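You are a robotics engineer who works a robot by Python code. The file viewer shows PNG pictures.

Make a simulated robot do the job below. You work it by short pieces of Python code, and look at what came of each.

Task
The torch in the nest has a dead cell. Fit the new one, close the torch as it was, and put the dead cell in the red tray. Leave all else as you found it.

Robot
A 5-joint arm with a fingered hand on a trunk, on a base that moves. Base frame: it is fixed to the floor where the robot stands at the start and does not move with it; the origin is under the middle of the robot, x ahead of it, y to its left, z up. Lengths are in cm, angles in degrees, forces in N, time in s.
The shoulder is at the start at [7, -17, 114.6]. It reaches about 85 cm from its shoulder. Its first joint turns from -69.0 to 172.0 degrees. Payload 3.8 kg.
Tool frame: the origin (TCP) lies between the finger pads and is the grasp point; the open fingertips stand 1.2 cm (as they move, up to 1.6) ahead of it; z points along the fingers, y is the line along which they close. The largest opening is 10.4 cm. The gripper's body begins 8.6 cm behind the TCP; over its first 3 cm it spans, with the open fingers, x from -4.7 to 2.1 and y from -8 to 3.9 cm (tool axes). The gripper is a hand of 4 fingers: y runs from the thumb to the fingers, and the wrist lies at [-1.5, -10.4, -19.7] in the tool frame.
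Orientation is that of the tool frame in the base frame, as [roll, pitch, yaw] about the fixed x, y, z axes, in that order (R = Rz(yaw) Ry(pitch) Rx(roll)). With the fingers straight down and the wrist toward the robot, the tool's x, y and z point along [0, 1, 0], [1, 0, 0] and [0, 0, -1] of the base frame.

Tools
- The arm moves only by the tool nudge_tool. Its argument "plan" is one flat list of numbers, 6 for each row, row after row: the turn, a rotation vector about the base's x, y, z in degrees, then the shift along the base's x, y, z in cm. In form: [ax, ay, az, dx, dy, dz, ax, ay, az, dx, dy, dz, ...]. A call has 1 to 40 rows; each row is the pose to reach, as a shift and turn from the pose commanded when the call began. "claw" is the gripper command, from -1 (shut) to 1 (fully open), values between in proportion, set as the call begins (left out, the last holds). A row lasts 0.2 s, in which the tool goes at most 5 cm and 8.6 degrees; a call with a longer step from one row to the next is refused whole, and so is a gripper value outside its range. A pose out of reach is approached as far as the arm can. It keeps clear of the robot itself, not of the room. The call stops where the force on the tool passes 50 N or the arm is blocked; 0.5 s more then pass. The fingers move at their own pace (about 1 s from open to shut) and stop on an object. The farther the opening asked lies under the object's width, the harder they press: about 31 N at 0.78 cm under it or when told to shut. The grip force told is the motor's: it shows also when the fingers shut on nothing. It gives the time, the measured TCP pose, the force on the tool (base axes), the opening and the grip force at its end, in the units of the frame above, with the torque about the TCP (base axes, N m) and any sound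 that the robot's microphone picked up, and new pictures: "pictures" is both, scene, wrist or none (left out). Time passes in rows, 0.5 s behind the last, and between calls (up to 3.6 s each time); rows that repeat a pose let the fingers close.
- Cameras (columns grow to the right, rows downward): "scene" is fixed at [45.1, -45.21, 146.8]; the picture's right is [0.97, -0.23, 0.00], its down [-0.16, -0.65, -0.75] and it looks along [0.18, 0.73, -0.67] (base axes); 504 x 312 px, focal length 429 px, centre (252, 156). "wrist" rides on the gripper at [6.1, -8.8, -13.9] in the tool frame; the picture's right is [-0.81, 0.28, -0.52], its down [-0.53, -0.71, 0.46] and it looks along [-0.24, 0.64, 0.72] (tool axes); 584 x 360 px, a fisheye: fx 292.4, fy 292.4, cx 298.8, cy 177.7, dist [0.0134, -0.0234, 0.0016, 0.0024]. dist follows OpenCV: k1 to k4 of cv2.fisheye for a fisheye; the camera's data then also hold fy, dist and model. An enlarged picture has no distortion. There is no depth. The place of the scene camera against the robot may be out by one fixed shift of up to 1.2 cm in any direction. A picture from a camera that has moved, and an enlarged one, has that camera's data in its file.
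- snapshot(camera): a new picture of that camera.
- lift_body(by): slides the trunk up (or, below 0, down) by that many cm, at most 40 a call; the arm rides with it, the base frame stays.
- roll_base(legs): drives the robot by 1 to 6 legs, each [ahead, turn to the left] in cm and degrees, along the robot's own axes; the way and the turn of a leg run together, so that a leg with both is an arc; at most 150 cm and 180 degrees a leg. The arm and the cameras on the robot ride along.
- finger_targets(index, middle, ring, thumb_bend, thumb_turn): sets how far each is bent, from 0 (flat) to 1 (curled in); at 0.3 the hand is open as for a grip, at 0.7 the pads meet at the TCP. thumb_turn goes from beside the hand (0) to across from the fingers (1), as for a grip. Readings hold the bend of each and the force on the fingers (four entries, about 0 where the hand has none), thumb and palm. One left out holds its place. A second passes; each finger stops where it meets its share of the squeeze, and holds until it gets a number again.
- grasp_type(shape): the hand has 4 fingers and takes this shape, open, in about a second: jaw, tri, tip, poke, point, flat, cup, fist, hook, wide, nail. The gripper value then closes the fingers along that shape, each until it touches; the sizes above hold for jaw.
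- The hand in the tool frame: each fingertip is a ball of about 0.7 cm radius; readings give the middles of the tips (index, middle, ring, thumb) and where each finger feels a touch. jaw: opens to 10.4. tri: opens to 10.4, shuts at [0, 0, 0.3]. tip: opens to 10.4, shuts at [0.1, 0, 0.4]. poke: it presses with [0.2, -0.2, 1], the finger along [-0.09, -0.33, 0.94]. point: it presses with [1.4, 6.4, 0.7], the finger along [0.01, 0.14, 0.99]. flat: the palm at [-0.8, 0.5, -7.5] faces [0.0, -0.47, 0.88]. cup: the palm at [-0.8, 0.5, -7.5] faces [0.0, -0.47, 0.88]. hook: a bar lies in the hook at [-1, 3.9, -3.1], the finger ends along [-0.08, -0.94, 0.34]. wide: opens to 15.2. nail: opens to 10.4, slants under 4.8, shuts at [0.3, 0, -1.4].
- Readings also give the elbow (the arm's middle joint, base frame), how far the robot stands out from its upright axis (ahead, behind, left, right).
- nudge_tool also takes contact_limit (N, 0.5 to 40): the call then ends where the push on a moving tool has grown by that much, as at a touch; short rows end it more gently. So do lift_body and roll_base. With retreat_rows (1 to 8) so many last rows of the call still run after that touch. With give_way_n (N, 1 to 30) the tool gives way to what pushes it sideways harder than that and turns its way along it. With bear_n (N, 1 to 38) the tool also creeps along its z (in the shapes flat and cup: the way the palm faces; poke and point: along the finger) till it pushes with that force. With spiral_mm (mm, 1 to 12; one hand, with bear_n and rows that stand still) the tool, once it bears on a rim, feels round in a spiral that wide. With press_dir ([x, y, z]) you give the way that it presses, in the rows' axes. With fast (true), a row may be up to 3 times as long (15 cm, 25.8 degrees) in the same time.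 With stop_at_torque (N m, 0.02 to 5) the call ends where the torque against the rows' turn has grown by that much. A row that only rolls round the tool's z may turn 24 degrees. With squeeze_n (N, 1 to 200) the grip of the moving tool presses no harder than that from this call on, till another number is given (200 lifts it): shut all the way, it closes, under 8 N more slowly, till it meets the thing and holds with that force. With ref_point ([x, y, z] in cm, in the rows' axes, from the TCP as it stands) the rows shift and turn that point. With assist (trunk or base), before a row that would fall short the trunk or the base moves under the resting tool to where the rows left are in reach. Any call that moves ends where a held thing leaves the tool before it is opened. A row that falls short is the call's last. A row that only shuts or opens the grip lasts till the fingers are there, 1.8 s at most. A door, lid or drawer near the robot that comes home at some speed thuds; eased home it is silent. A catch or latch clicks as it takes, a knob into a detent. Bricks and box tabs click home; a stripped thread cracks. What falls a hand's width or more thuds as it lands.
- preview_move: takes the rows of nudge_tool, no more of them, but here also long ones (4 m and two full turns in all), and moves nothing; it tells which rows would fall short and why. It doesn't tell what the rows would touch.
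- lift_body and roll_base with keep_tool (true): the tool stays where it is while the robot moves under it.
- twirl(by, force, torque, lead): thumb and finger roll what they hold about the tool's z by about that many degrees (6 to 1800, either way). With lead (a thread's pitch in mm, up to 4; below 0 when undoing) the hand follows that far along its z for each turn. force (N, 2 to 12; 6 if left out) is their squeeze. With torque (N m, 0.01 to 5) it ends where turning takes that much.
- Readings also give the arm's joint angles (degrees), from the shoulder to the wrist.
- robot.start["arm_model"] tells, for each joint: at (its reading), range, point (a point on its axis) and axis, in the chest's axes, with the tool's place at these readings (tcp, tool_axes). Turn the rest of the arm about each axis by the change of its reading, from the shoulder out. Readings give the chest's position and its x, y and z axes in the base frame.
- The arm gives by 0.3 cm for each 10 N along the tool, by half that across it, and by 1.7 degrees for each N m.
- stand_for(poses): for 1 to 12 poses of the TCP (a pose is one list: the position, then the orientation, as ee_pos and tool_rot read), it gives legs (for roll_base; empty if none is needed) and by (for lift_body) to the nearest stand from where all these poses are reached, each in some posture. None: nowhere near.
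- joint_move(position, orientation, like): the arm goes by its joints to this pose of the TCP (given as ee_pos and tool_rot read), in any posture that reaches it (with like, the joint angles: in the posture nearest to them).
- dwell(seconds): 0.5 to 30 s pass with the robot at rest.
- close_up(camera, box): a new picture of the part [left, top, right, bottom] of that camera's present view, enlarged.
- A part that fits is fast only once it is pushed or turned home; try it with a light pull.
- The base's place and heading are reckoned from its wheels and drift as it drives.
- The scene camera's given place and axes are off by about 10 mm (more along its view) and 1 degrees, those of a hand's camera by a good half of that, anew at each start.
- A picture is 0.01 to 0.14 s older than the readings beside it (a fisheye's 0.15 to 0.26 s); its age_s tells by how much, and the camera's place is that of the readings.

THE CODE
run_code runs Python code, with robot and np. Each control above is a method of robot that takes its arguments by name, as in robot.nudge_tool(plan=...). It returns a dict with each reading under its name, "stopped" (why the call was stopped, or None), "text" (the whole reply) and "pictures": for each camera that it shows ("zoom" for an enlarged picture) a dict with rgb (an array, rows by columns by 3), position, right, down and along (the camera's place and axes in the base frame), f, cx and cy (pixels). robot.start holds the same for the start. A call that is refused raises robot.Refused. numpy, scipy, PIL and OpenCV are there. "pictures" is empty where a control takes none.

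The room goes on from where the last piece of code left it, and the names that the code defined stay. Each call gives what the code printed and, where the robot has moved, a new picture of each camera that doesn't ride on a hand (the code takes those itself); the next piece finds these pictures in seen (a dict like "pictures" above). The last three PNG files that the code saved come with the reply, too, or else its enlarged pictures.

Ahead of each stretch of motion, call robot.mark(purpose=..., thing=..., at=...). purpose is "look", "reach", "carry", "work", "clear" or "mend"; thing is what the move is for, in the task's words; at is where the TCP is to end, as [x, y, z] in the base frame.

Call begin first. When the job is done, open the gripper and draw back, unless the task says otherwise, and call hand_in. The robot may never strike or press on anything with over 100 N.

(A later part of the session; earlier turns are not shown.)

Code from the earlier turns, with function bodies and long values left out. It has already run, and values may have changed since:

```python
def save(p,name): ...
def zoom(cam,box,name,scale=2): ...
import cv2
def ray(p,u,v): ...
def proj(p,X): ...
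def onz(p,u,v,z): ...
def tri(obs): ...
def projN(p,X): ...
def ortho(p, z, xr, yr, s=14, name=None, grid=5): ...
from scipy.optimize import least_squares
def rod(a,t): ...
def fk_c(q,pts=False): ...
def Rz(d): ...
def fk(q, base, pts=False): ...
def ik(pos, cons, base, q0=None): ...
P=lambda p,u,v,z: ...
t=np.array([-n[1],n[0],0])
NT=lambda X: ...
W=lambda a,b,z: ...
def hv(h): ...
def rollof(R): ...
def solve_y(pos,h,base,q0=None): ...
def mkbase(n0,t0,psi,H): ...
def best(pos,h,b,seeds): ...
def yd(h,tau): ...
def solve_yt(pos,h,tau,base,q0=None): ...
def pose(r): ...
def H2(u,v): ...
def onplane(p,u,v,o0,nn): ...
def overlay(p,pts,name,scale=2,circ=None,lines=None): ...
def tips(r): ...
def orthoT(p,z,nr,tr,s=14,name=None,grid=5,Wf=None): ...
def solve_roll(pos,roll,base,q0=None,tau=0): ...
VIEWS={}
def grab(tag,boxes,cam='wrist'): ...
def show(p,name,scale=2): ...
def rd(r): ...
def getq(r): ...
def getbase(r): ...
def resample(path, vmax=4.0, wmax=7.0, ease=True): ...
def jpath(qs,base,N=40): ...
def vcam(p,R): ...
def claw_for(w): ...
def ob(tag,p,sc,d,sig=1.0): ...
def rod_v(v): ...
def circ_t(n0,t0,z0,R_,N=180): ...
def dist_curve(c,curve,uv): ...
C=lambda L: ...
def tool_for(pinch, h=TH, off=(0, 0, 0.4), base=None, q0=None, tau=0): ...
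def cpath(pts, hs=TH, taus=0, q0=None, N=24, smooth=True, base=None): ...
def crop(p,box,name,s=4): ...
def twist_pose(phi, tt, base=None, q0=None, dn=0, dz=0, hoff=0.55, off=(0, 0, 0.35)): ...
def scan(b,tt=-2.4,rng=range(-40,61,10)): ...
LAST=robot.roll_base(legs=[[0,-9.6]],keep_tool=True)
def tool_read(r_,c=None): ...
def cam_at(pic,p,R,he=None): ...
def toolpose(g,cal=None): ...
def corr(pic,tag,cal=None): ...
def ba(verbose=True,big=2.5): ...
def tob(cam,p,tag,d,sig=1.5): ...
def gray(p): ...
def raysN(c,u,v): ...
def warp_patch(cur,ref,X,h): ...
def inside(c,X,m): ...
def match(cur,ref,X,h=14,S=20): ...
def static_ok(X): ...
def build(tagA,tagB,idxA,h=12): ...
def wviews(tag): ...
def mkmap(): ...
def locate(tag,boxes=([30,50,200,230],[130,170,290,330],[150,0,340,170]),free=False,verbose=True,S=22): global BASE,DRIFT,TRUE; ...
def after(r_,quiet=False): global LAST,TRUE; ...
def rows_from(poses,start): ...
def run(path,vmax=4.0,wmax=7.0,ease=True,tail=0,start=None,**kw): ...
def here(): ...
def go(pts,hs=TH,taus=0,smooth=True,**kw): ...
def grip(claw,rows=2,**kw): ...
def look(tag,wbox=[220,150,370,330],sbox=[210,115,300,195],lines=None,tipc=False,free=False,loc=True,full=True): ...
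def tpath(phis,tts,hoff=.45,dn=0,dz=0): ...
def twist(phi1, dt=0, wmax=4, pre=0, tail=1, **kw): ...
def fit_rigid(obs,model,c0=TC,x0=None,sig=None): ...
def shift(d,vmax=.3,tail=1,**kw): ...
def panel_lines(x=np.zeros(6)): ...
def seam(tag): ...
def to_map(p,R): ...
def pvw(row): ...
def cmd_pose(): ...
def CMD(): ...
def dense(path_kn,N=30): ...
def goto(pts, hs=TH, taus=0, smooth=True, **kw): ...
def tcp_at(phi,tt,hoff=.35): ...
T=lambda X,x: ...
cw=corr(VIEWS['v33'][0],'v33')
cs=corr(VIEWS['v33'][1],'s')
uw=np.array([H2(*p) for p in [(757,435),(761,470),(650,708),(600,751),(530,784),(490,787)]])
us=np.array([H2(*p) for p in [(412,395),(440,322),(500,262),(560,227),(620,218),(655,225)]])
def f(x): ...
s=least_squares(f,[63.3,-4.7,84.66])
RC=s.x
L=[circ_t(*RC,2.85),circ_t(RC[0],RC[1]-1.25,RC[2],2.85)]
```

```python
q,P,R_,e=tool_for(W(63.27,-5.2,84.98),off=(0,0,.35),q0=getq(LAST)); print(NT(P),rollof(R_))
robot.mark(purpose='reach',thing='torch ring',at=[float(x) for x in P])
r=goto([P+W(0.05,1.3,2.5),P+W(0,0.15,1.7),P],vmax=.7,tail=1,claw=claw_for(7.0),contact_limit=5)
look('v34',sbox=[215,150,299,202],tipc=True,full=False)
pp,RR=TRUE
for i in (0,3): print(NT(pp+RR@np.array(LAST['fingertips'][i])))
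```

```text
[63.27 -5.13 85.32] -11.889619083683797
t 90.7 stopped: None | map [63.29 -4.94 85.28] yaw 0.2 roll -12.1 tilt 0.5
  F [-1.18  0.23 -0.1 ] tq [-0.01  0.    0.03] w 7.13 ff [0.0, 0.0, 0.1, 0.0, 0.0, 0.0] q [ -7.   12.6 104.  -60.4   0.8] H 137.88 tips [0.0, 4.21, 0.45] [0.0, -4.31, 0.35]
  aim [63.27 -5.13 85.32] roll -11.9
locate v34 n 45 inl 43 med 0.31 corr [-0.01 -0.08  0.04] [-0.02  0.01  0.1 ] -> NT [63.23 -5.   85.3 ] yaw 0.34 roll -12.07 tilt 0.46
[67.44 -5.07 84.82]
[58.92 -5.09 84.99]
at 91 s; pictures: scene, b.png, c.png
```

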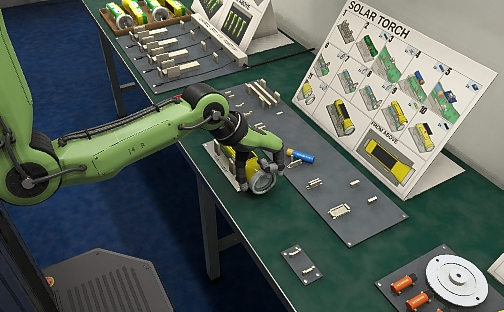

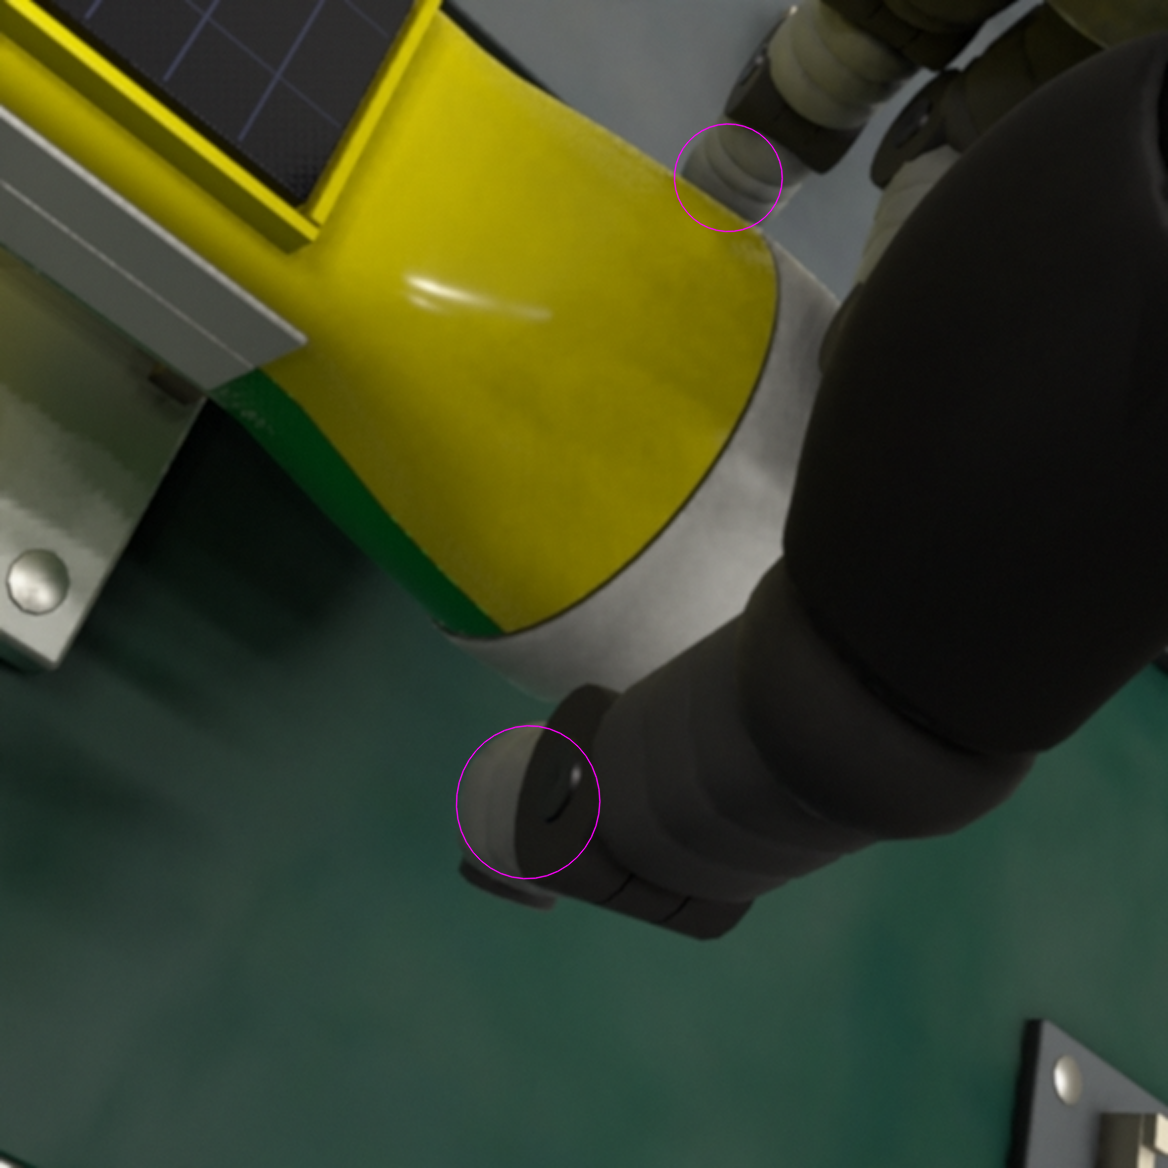

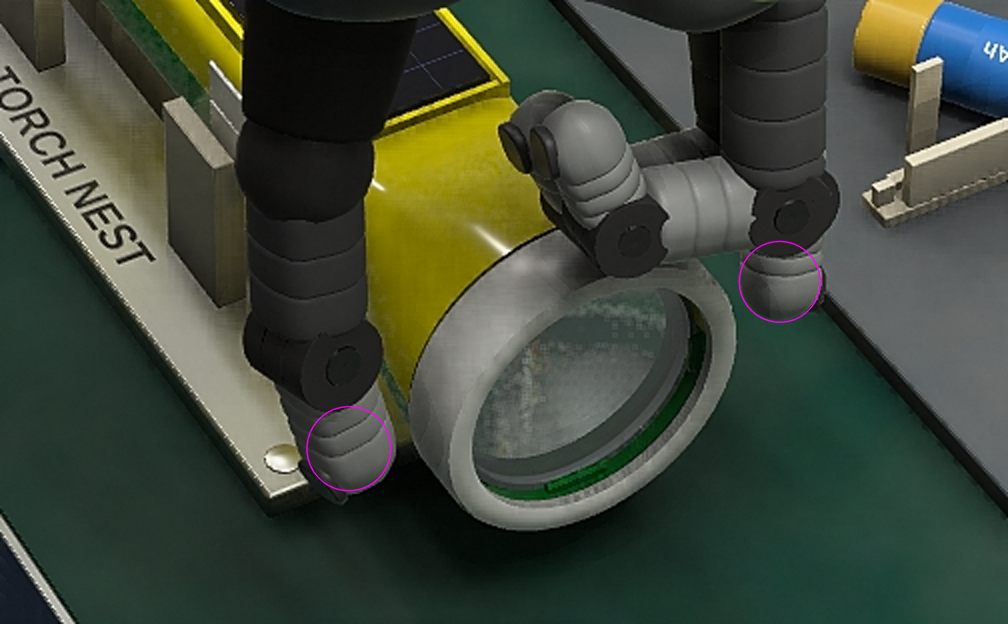

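```python
c=CMD(); print(NT(c[0]))
r=goto([c[0]+W(.06,-.06,0)],vmax=.1,tail=2,claw=-1,squeeze_n=7)
look('v35',sbox=[215,150,299,202],tipc=False,full=False)
pp,RR=TRUE
for i in (0,3): print(NT(pp+RR@np.array(LAST['fingertips'][i])))
```

```text
[63.24 -5.11 85.36]
t 92.2 stopped: None | map [63.3  -5.1  85.34] yaw 0.1 roll -12.2 tilt 0.5
  F [-0.19  0.06 -0.3 ] tq [-0.03  0.01  0.01] w 5.22 ff [5.9, 0.0, 0.1, 0.0, 6.0, 0.1] q [ -6.9  12.8 103.9 -60.5   0.9] H 137.88 tips [0.02, 3.43, 0.42] [-0.05, -3.41, 0.3]
  > mean force: [-0.1, -0.13, 0.1]
  > touch: [[-0.02, 2.91, 0.42], -, -, [-0.04, -2.82, 0.23]]
  aim [63.3  -5.17 85.36] roll -11.9
locate v35 n 42 inl 41 med 0.26 corr [ 0.04 -0.05  0.03] [-0.   -0.02  0.13] -> NT [63.3  -5.16 85.33] yaw 0.24 roll -12.20 tilt 0.45
[66.73 -5.22 84.89]
[59.89 -5.29 85.08]
at 92 s; pictures: scene, b.png, c.png
```

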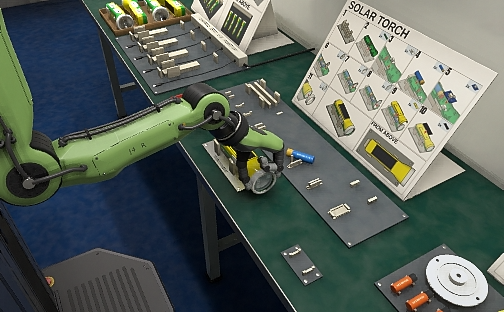

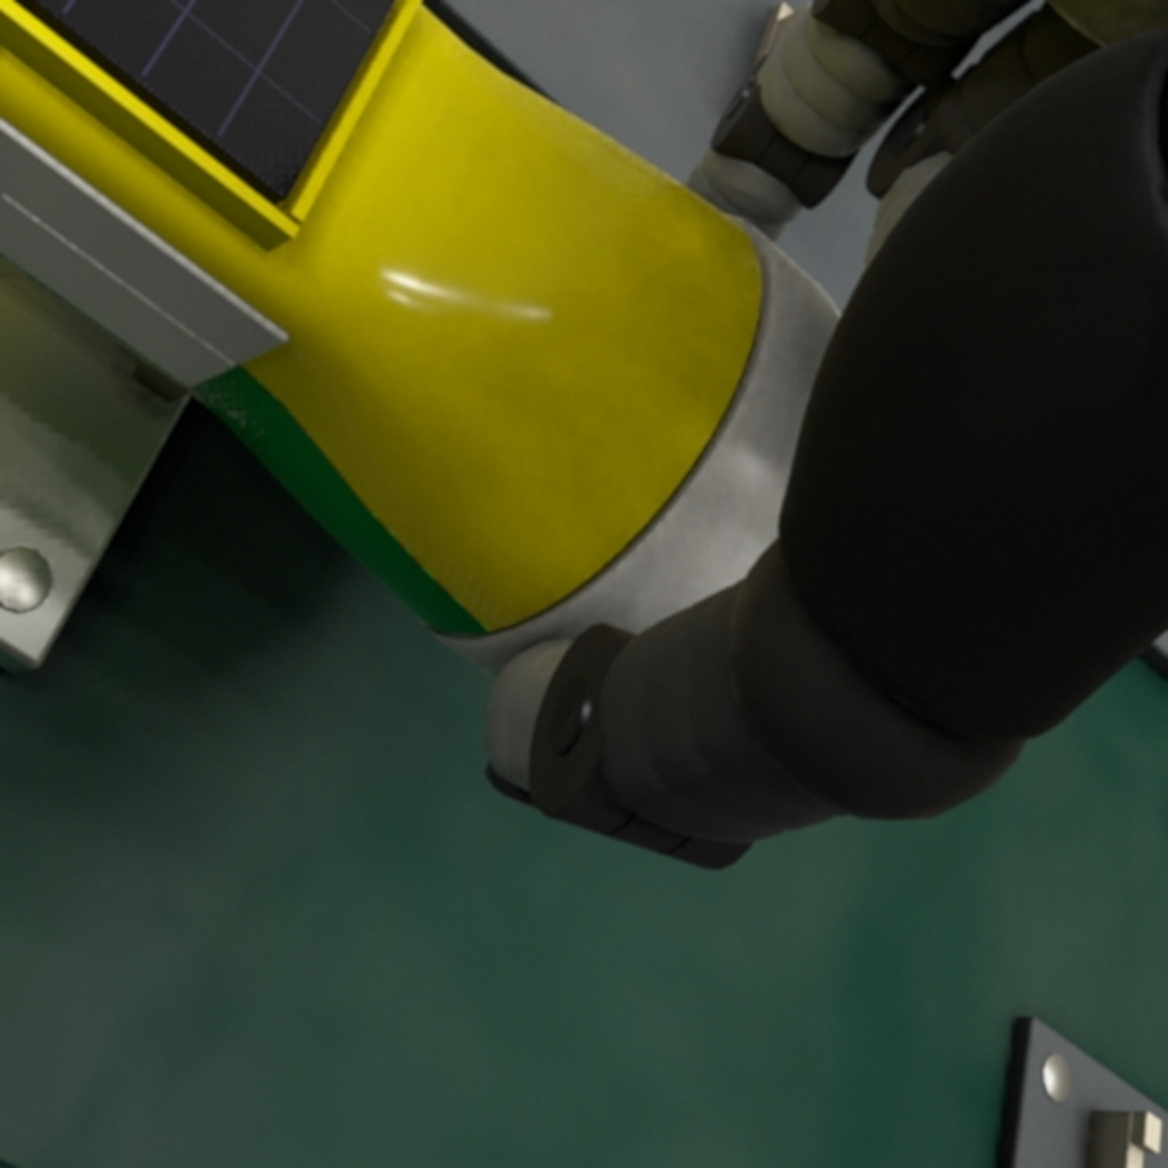

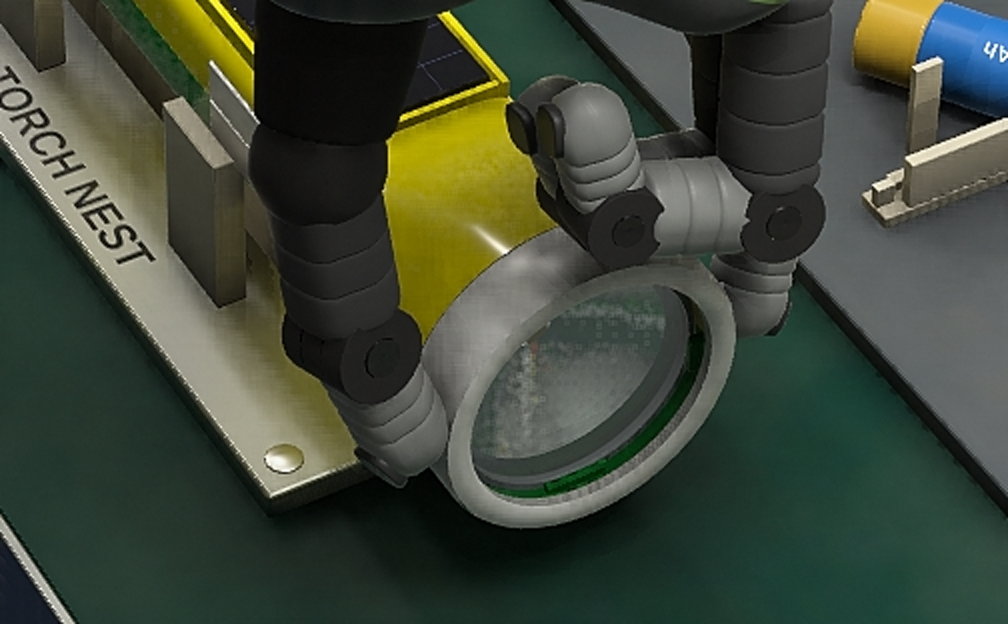

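```python
c=CMD(); print(NT(c[0])); RINGPICK=(TRUE,RC.copy())
robot.mark(purpose='work',thing='torch ring (draw it off)',at=[float(x) for x in c[0]+W(0,-1.8,0)])
r=goto([c[0]+W(0,-.6,-.02)],vmax=.3,tail=1)
look('v36',sbox=[215,150,299,202],tipc=False,full=False)
```

```text
[63.27 -5.16 85.31]
t 93.5 stopped: None | map [63.33 -5.67 85.3 ] yaw 0.5 roll -12.9 tilt -0.5
  F [-0.23 -0.45 -0.5 ] tq [ 0.   -0.02 -0.03] w 5.2 ff [6.4, 0.0, 0.0, 0.0, 6.3, 0.0] q [ -7.4  13.6 103.7 -58.8   0.9] H 137.88 tips [0.02, 3.43, 0.42] [-0.05, -3.41, 0.3]
  > touch: [[0.04, 2.98, 0.45], -, -, [0.0, -2.8, 0.33]]
  aim [63.27 -5.76 85.29] roll -12.5
locate v36 n 40 inl 39 med 0.27 corr [-0.03 -0.04  0.01] [-0.    0.    0.12] -> NT [63.32 -5.71 85.28] yaw 0.65 roll -12.87 tilt -0.47
at 93 s; pictures: scene, b.png, c.png
```

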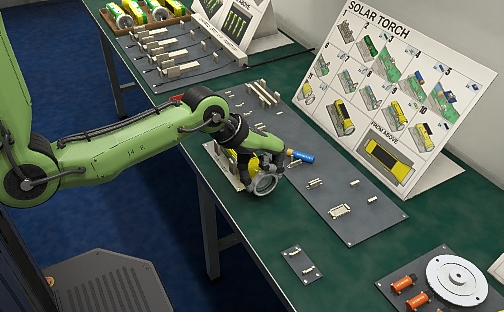

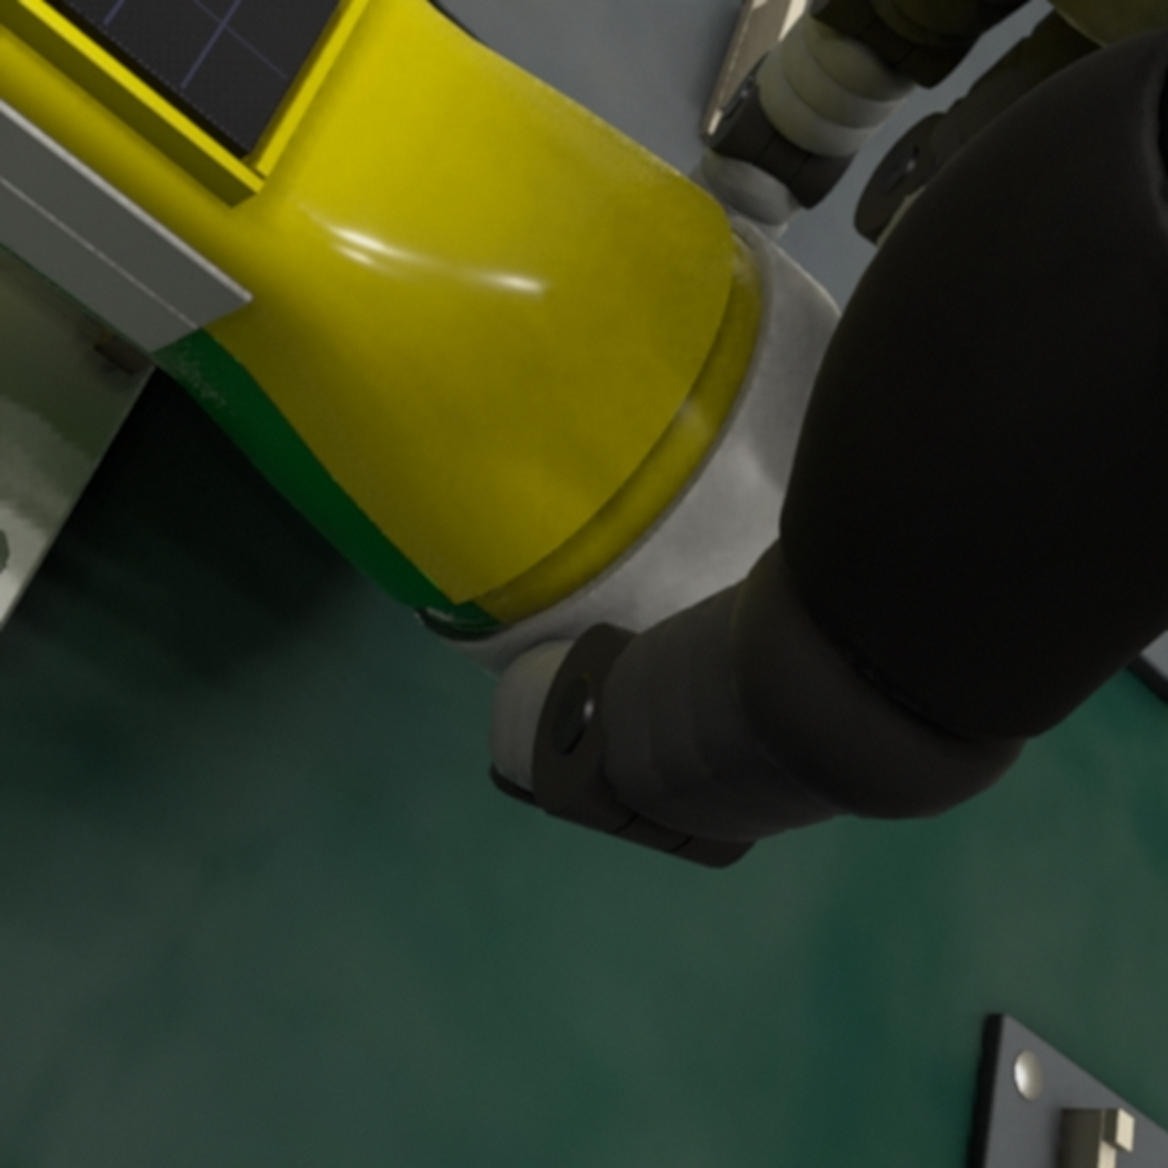

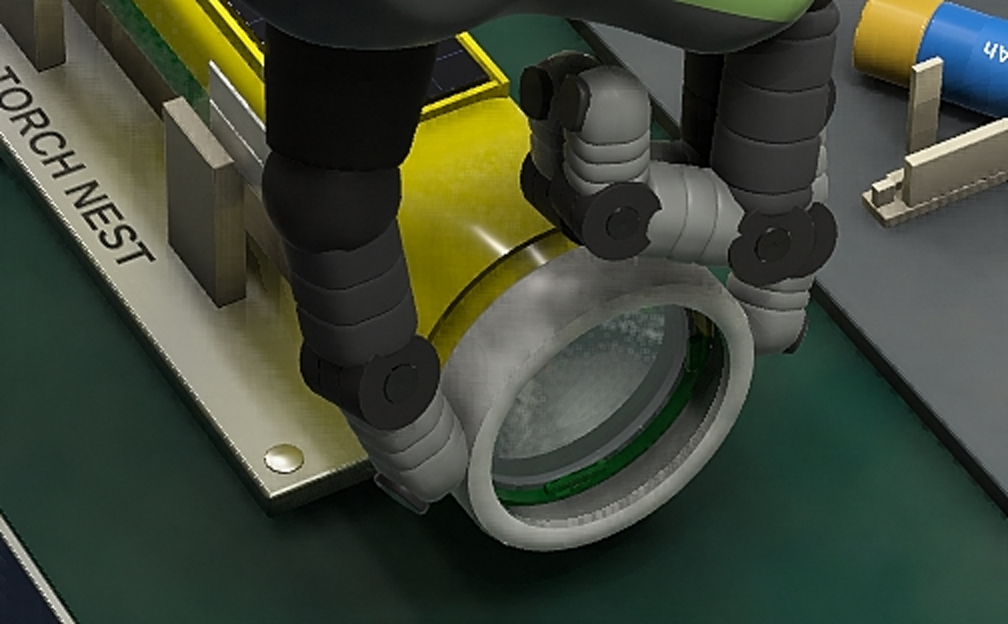

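```python
robot.mark(purpose='carry',thing='torch ring',at=[float(x) for x in W(63.27,-8.0,83.8)])
r=goto([W(63.27,-6.5,85.3),W(63.27,-7.1,85.25),W(63.27,-7.85,84.7),W(63.27,-8.0,84.1),W(63.27,-8.0,83.72)],vmax=.5,tail=1,contact_limit=2.0)
look('v37',sbox=[220,150,320,215],tipc=False,full=False)
```

```text
t 95.8 stopped: None | map [63.32 -7.88 83.73] yaw 0.0 roll -14.5 tilt -0.2
  F [-0.3  -0.33 -0.6 ] tq [-0.02 -0.03 -0.01] w 5.2 ff [6.3, 0.1, 0.0, 0.0, 6.3, 0.1] q [ -7.1  15.6  99.5 -55.2   1.7] H 137.88 tips [0.02, 3.43, 0.42] [-0.05, -3.41, 0.3]
  > touch: [[0.04, 2.85, 0.33], -, -, [-0.05, -2.86, 0.37]]
  aim [63.27 -8.   83.72] roll -14.4
locate v37 n 30 inl 29 med 0.34 corr [ 0.05 -0.13 -0.01] [0.03 0.02 0.17] -> NT [63.38 -8.01 83.68] yaw 0.20 roll -14.47 tilt -0.21
at 96 s; pictures: scene, b.png, c.png
```

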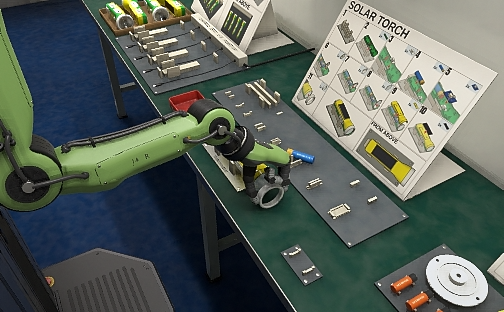

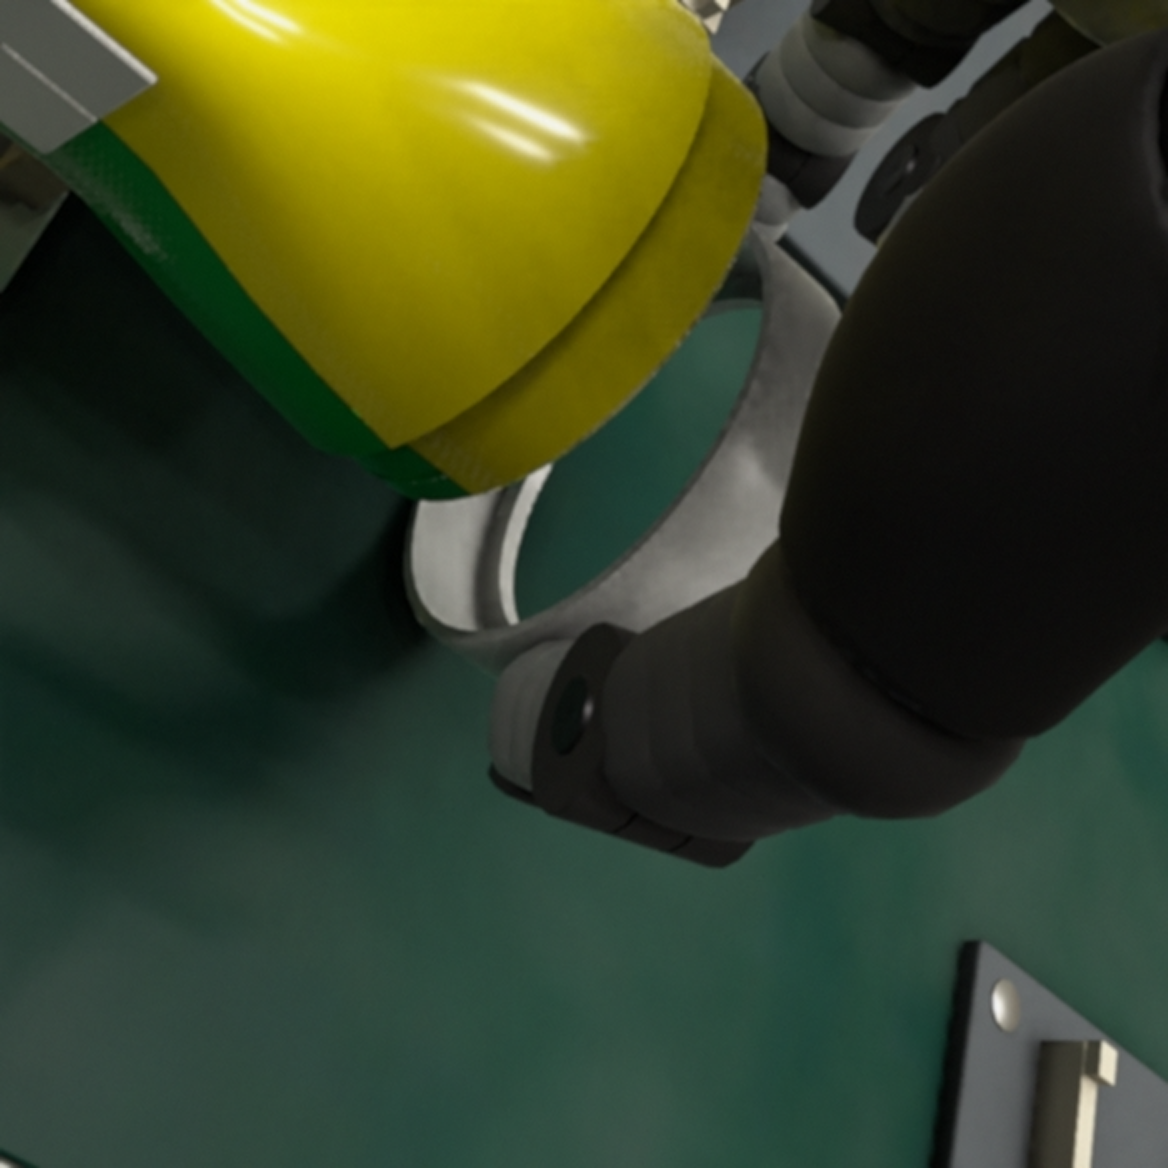

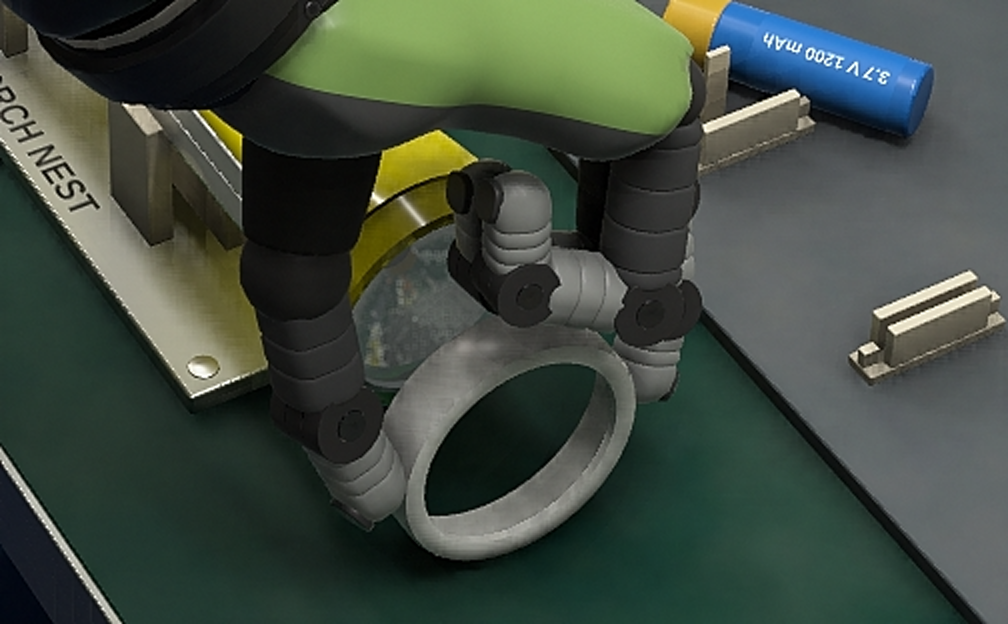

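```python
def circ_g(c,ax,R_,N=180):
    ax=ax/np.linalg.norm(ax); a=np.cross(ax,[0,0,1.]); a/=np.linalg.norm(a); b=np.cross(a,ax)
    return [c+R_*(np.cos(k)*a+np.sin(k)*b) for k in np.linspace(0,2*np.pi,N)]
def axis_of(pitch,yaw): return Rz(yaw)@(np.cos(np.radians(pitch))*t+np.array([0,0,np.sin(np.radians(pitch))]))
def fit_circ(views,x0,R_=2.85,sig=[9,9,9,30,30]):
    x0=np.array(x0,float)
    def f(x):
        C=circ_g(W(*x[:3]),axis_of(x[3],x[4]),R_)
        return np.r_[np.concatenate([dist_curve(c,C,[H2(*p) for p in uv]) for c,uv in views]),(x-x0)/sig]
    s=least_squares(f,x0); return s.x,np.abs(s.fun).max()
cw=corr(VIEWS['v29'][0],'v29'); cs=corr(VIEWS['v29'][1],'s')
x,e=fit_circ([(cw,[(735,400),(750,450),(749,505),(600,708),(540,738),(475,748),(425,738)]),(cs,[(420,485),(460,420),(520,370),(590,335),(650,325),(690,330)])],[63.3,-4.9,83.3,11,0],sig=[9,9,9,1.5,1])
print(x,e,'lowest',x[2]-2.85*np.cos(np.radians(x[3]))-1.25*np.sin(np.radians(x[3])))
cw=corr(VIEWS['v37'][0],'v37'); cs=corr(VIEWS['v37'][1],'s')
x,e=fit_circ([(cw,[(765,265),(768,320),(750,400),(700,475),(620,565),(540,620),(480,637),(430,628),(407,590),(408,530)]),(cs,[(385,425),(410,385),(450,348),(490,325)])],[63.3,-7.3,83.0,-2,0],sig=[9,9,9,2,1])
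print(x,e,'lowest',x[2]-2.85)
overlay(cs,[],'c.png',lines=[circ_g(W(*x[:3]),axis_of(x[3],x[4]),2.85),circ_g(W(*x[:3])-1.25*axis_of(x[3],x[4]),axis_of(x[3],x[4]),2.85)])
```

```text
[63.21 -4.96 83.11 11.86 -0.55] 1.2496695723558153 lowest 80.06817409069296
[63.36 -7.38 82.93 -1.58 -0.06] 2.7415131260652372 lowest 80.07511103696056
at 96 s; pictures: c.png
```

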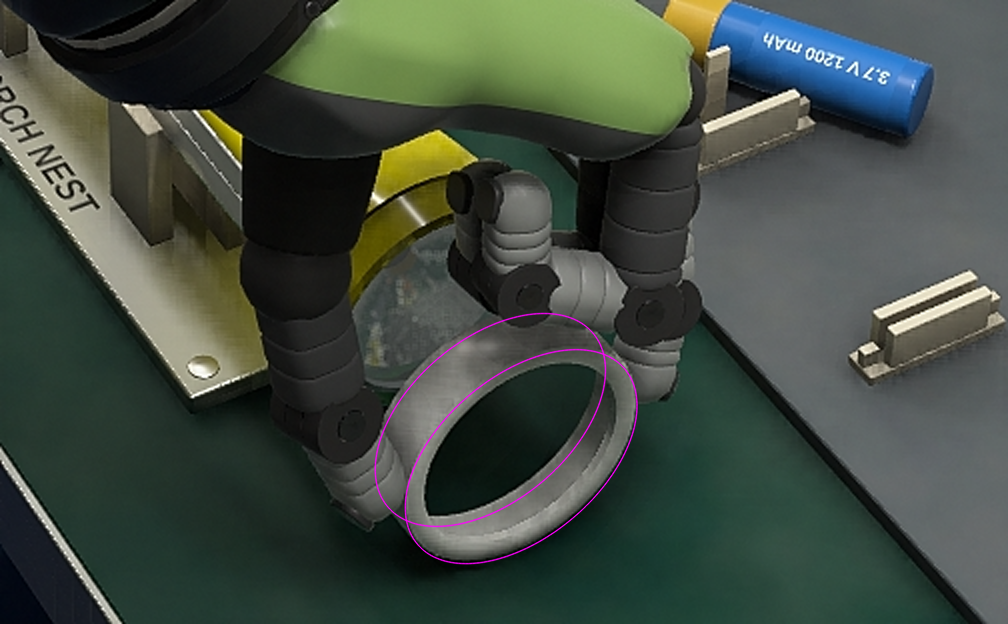

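```python
c=CMD()
r=goto([c[0]+W(0,0,-.15)],vmax=.1,tail=2,contact_limit=2.0)
```

```text
t 97.3 stopped: None | map [63.31 -7.91 83.56] yaw 0.1 roll -14.5 tilt -0.2
  F [ 0.26 -0.18 -0.1 ] tq [0.   0.01 0.  ] w 5.19 ff [6.2, 0.1, 0.1, 0.1, 6.2, 0.1] q [ -7.1  15.6  99.2 -55.    1.6] H 137.88 tips [0.02, 3.43, 0.42] [0.06, -3.41, 0.34]
  > mean force: [-0.11, 0.0, 0.31]
  > touch: [[0.0, 2.93, 0.46], -, -, [0.12, -2.73, 0.32]]
  aim [63.28 -8.01 83.56] roll -14.4
at 97 s; pictures: scene
```

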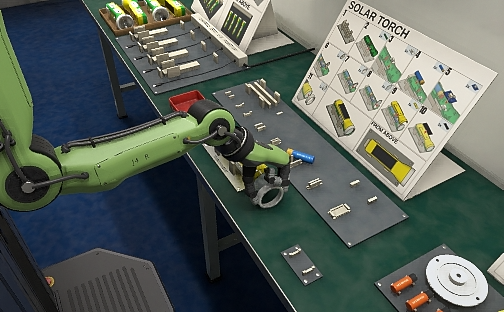

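```python
look('v38',sbox=[220,150,320,215],tipc=False,full=False)
def flow(a,b,u,v,h=14,S=8):
    A=gray(a);B=gray(b); u=int(u/2);v=int(v/2)
    m=cv2.matchTemplate(B[v-h-S:v+h+S+1,u-h-S:u+h+S+1],A[v-h:v+h+1,u-h:u+h+1],cv2.TM_CCOEFF_NORMED); j,i=np.unravel_index(m.argmax(),m.shape)
    if not(0<i<2*S and 0<j<2*S): return None
    du=.5*(m[j,i-1]-m[j,i+1])/(m[j,i-1]-2*m[j,i]+m[j,i+1]); dv=.5*(m[j-1,i]-m[j+1,i])/(m[j-1,i]-2*m[j,i]+m[j+1,i])
    return np.round([i+du-S,j+dv-S,m[j,i]],2)
for nm,u,v in [('ring bottom',460,540),('ring right',610,390),('thumb',350,425),('knuckle',530,295),('screw',203,368)]:
    print(nm,flow(VIEWS['v37'][1],VIEWS['v38'][1],u,v))
for nm,u,v in [('ring bottom',430,600),('ring top',740,280),('thumb',570,715)]:
    print(nm,flow(VIEWS['v37'][0],VIEWS['v38'][0],u,v))
```

```text
locate v38 n 29 inl 27 med 0.42 corr [ 0.08 -0.05  0.01] [0.05 0.01 0.15] -> NT [63.36 -7.97 83.56] yaw 0.21 roll -14.48 tilt -0.22
ring bottom [-2.34  0.72  0.97]
ring right [-0.77  3.05  0.93]
thumb [-1.83  1.4   0.92]
knuckle [-1.41  0.14  0.91]
screw [-0.    0.02  1.  ]
ring bottom [-2.91 -3.85  1.  ]
ring top [3.64 1.86 0.95]
thumb [-3.9  -2.56  0.99]
at 97 s; pictures: b.png, c.png
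```

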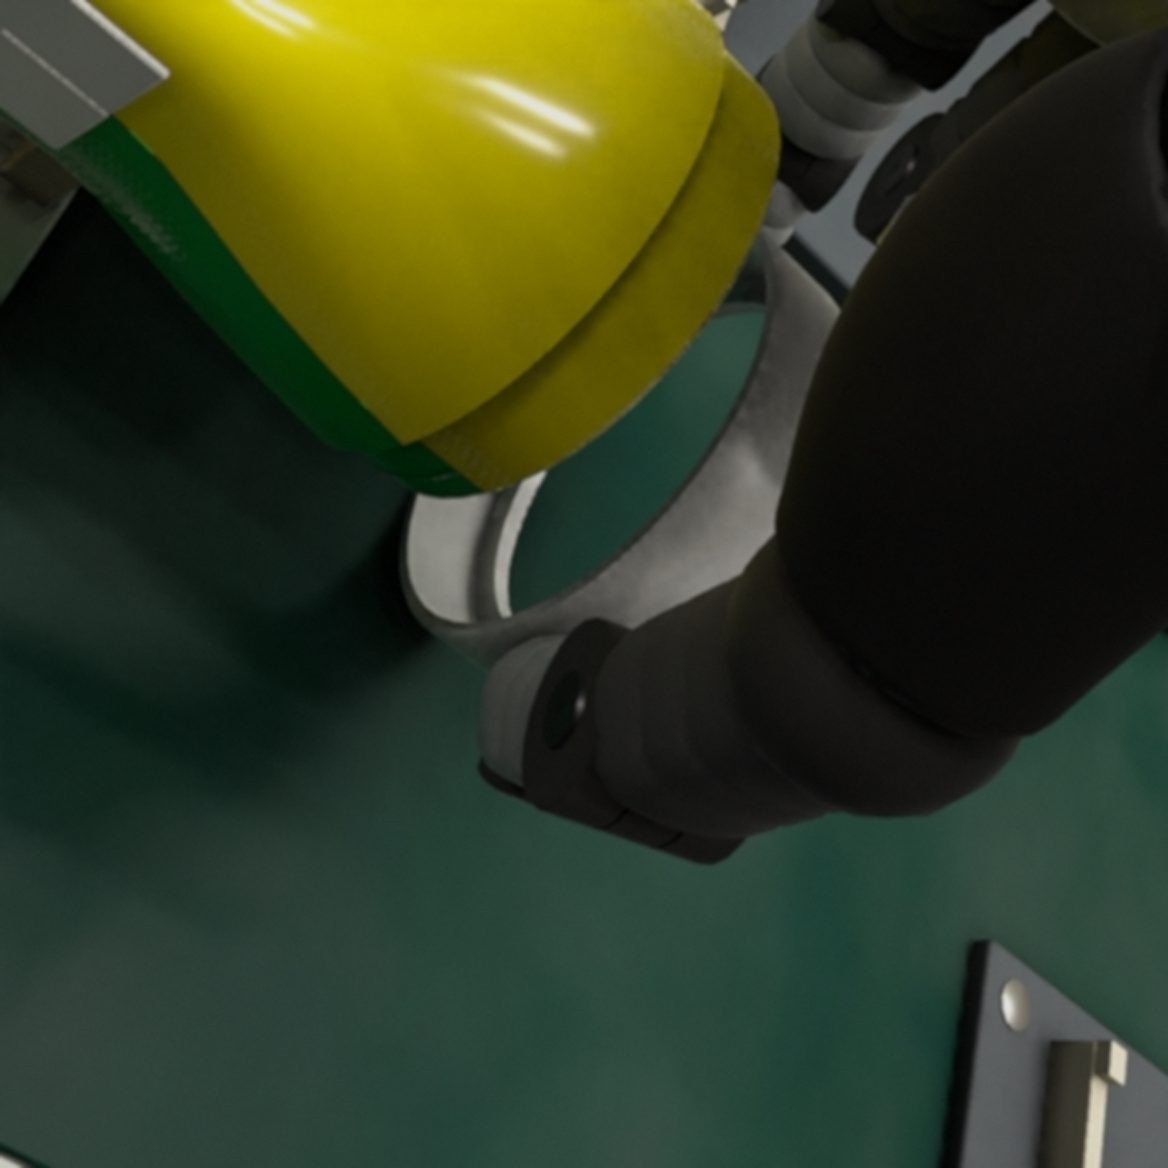

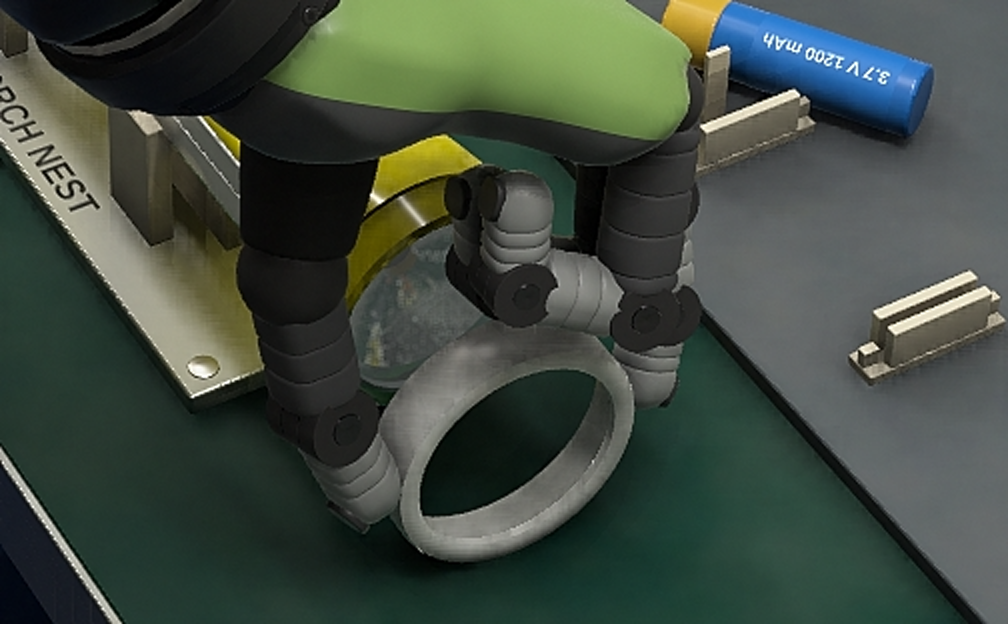

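```python
robot.mark(purpose='clear',thing='torch ring',at=[float(x) for x in W(63.3,-7.2,89.5)])
r=grip(claw_for(6.7),rows=2)
look('v39',sbox=[220,150,320,215],tipc=False,full=False)
```

```text
t 98.8 stopped: None | map [63.23 -8.05 83.52] yaw 0.0 roll -14.5 tilt -0.2
  F [0.47 0.18 0.  ] tq [-0.    0.02 -0.01] w 6.81 ff [0.1, 0.0, 0.1, 0.1, 0.0, 0.1] q [ -7.2  15.7  99.2 -54.9   1.7] H 137.88 tips [0.04, 4.16, 0.41] [0.05, -4.06, 0.26]
  > mean force: [0.01, 0.16, 0.18]
locate v39 n 29 inl 28 med 0.39 corr [ 0.06 -0.    0.03] [0.04 0.01 0.14] -> NT [63.3  -8.07 83.53] yaw 0.20 roll -14.47 tilt -0.20
at 99 s; pictures: scene, b.png, c.png
```

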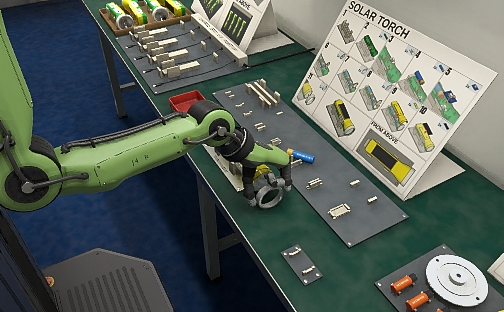

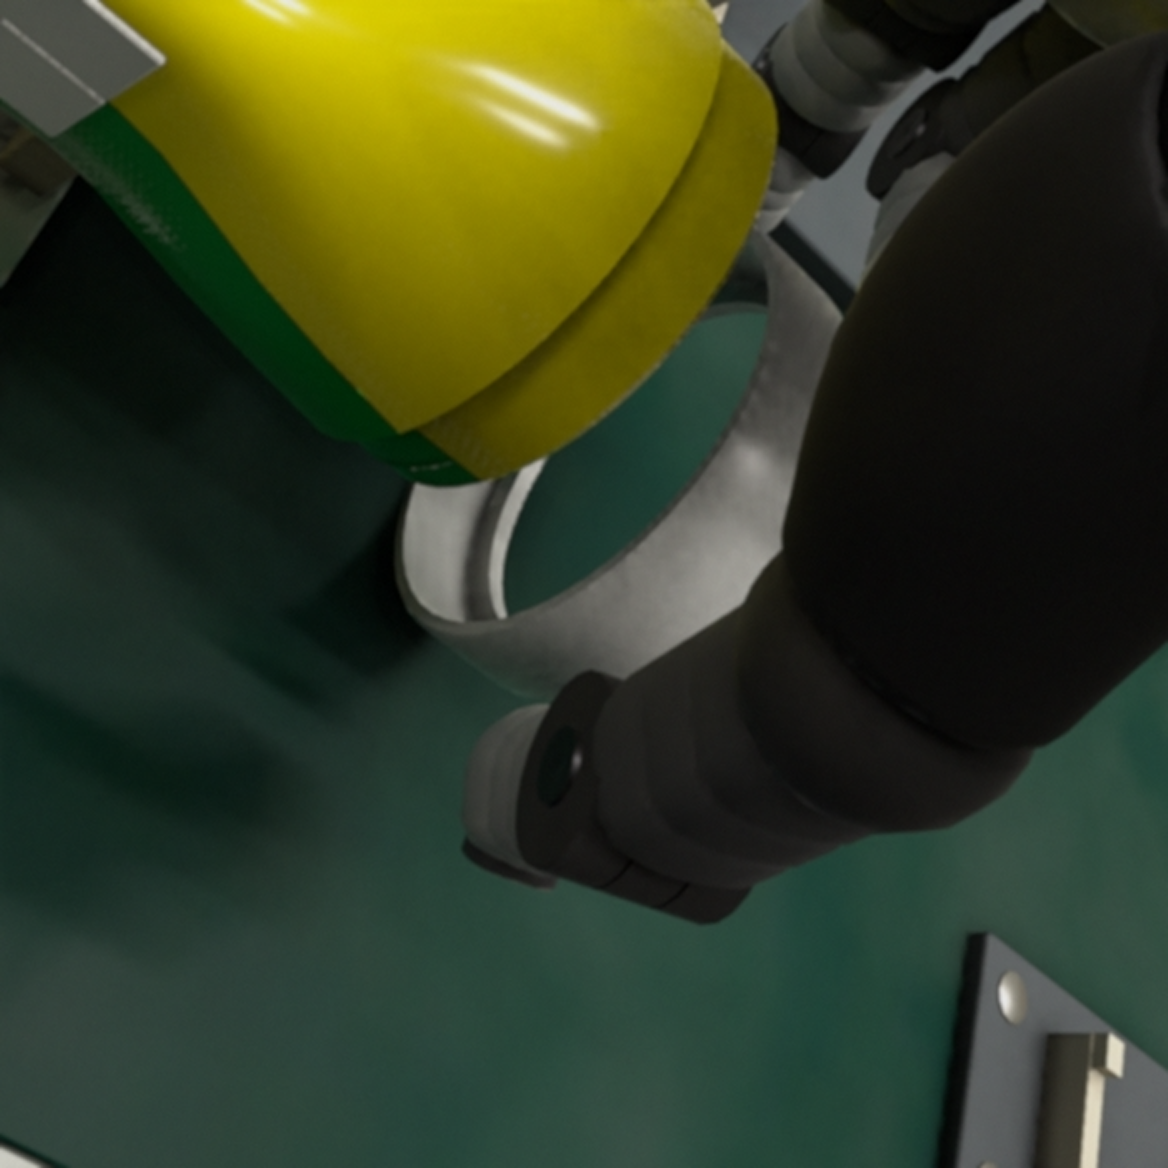

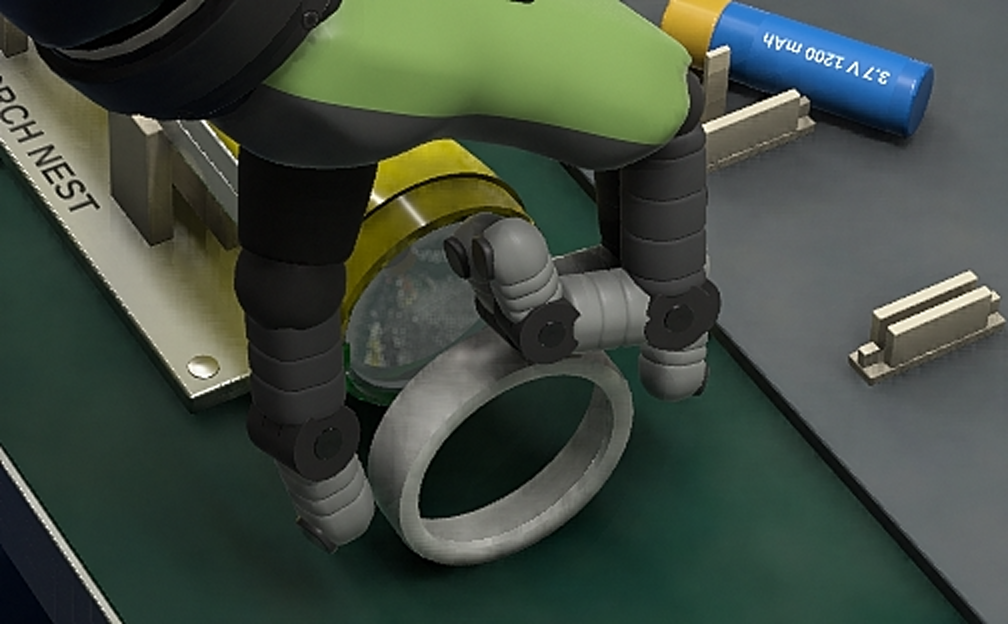

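```python
q,P,R_,e=tool_for(W(63.3,2.95,85.12),off=(0,0,.35),q0=getq(LAST)); print(NT(P),rollof(R_))
robot.mark(purpose='reach',thing='torch top shell',at=[float(x) for x in P])
r=goto([W(63.3,-8.0,85.3),W(63.3,-7.2,87.4),W(63.3,-3.2,88.5),W(63.3,1.3,88.0),P+W(0,-.1,1.3),P+W(0,0,.0)],vmax=1.6,tail=1)
look('v40',sbox=[200,120,300,215],tipc=True,full=True)
pp,RR=TRUE
for i in (0,3): print(NT(pp+RR@np.array(LAST['fingertips'][i])))
```

```text
[63.3   2.97 85.47] -3.144868505980945
t 101.5 stopped: None | map [63.41  3.02 85.53] yaw -0.7 roll -2.8 tilt -0.1
  F [ 0.34 -0.62  0.  ] tq [0.02 0.02 0.01] w 6.81 ff [0.0, 0.0, 0.0, 0.0, 0.0, 0.0] q [ -6.8   3.2 105.9 -62.1   0.5] H 137.89 tips [0.04, 4.16, 0.41] [0.05, -4.06, 0.26]
  aim [63.3   2.97 85.47] roll -3.1
locate v40 n 47 inl 44 med 0.29 corr [ 0.01 -0.06  0.02] [-0.05  0.04  0.03] -> NT [63.45  2.97 85.59] yaw -0.63 roll -2.86 tilt 0.01
[67.61  2.95 85.18]
[59.39  3.06 85.33]
at 102 s; pictures: scene, a.png, b.png, c.png
```

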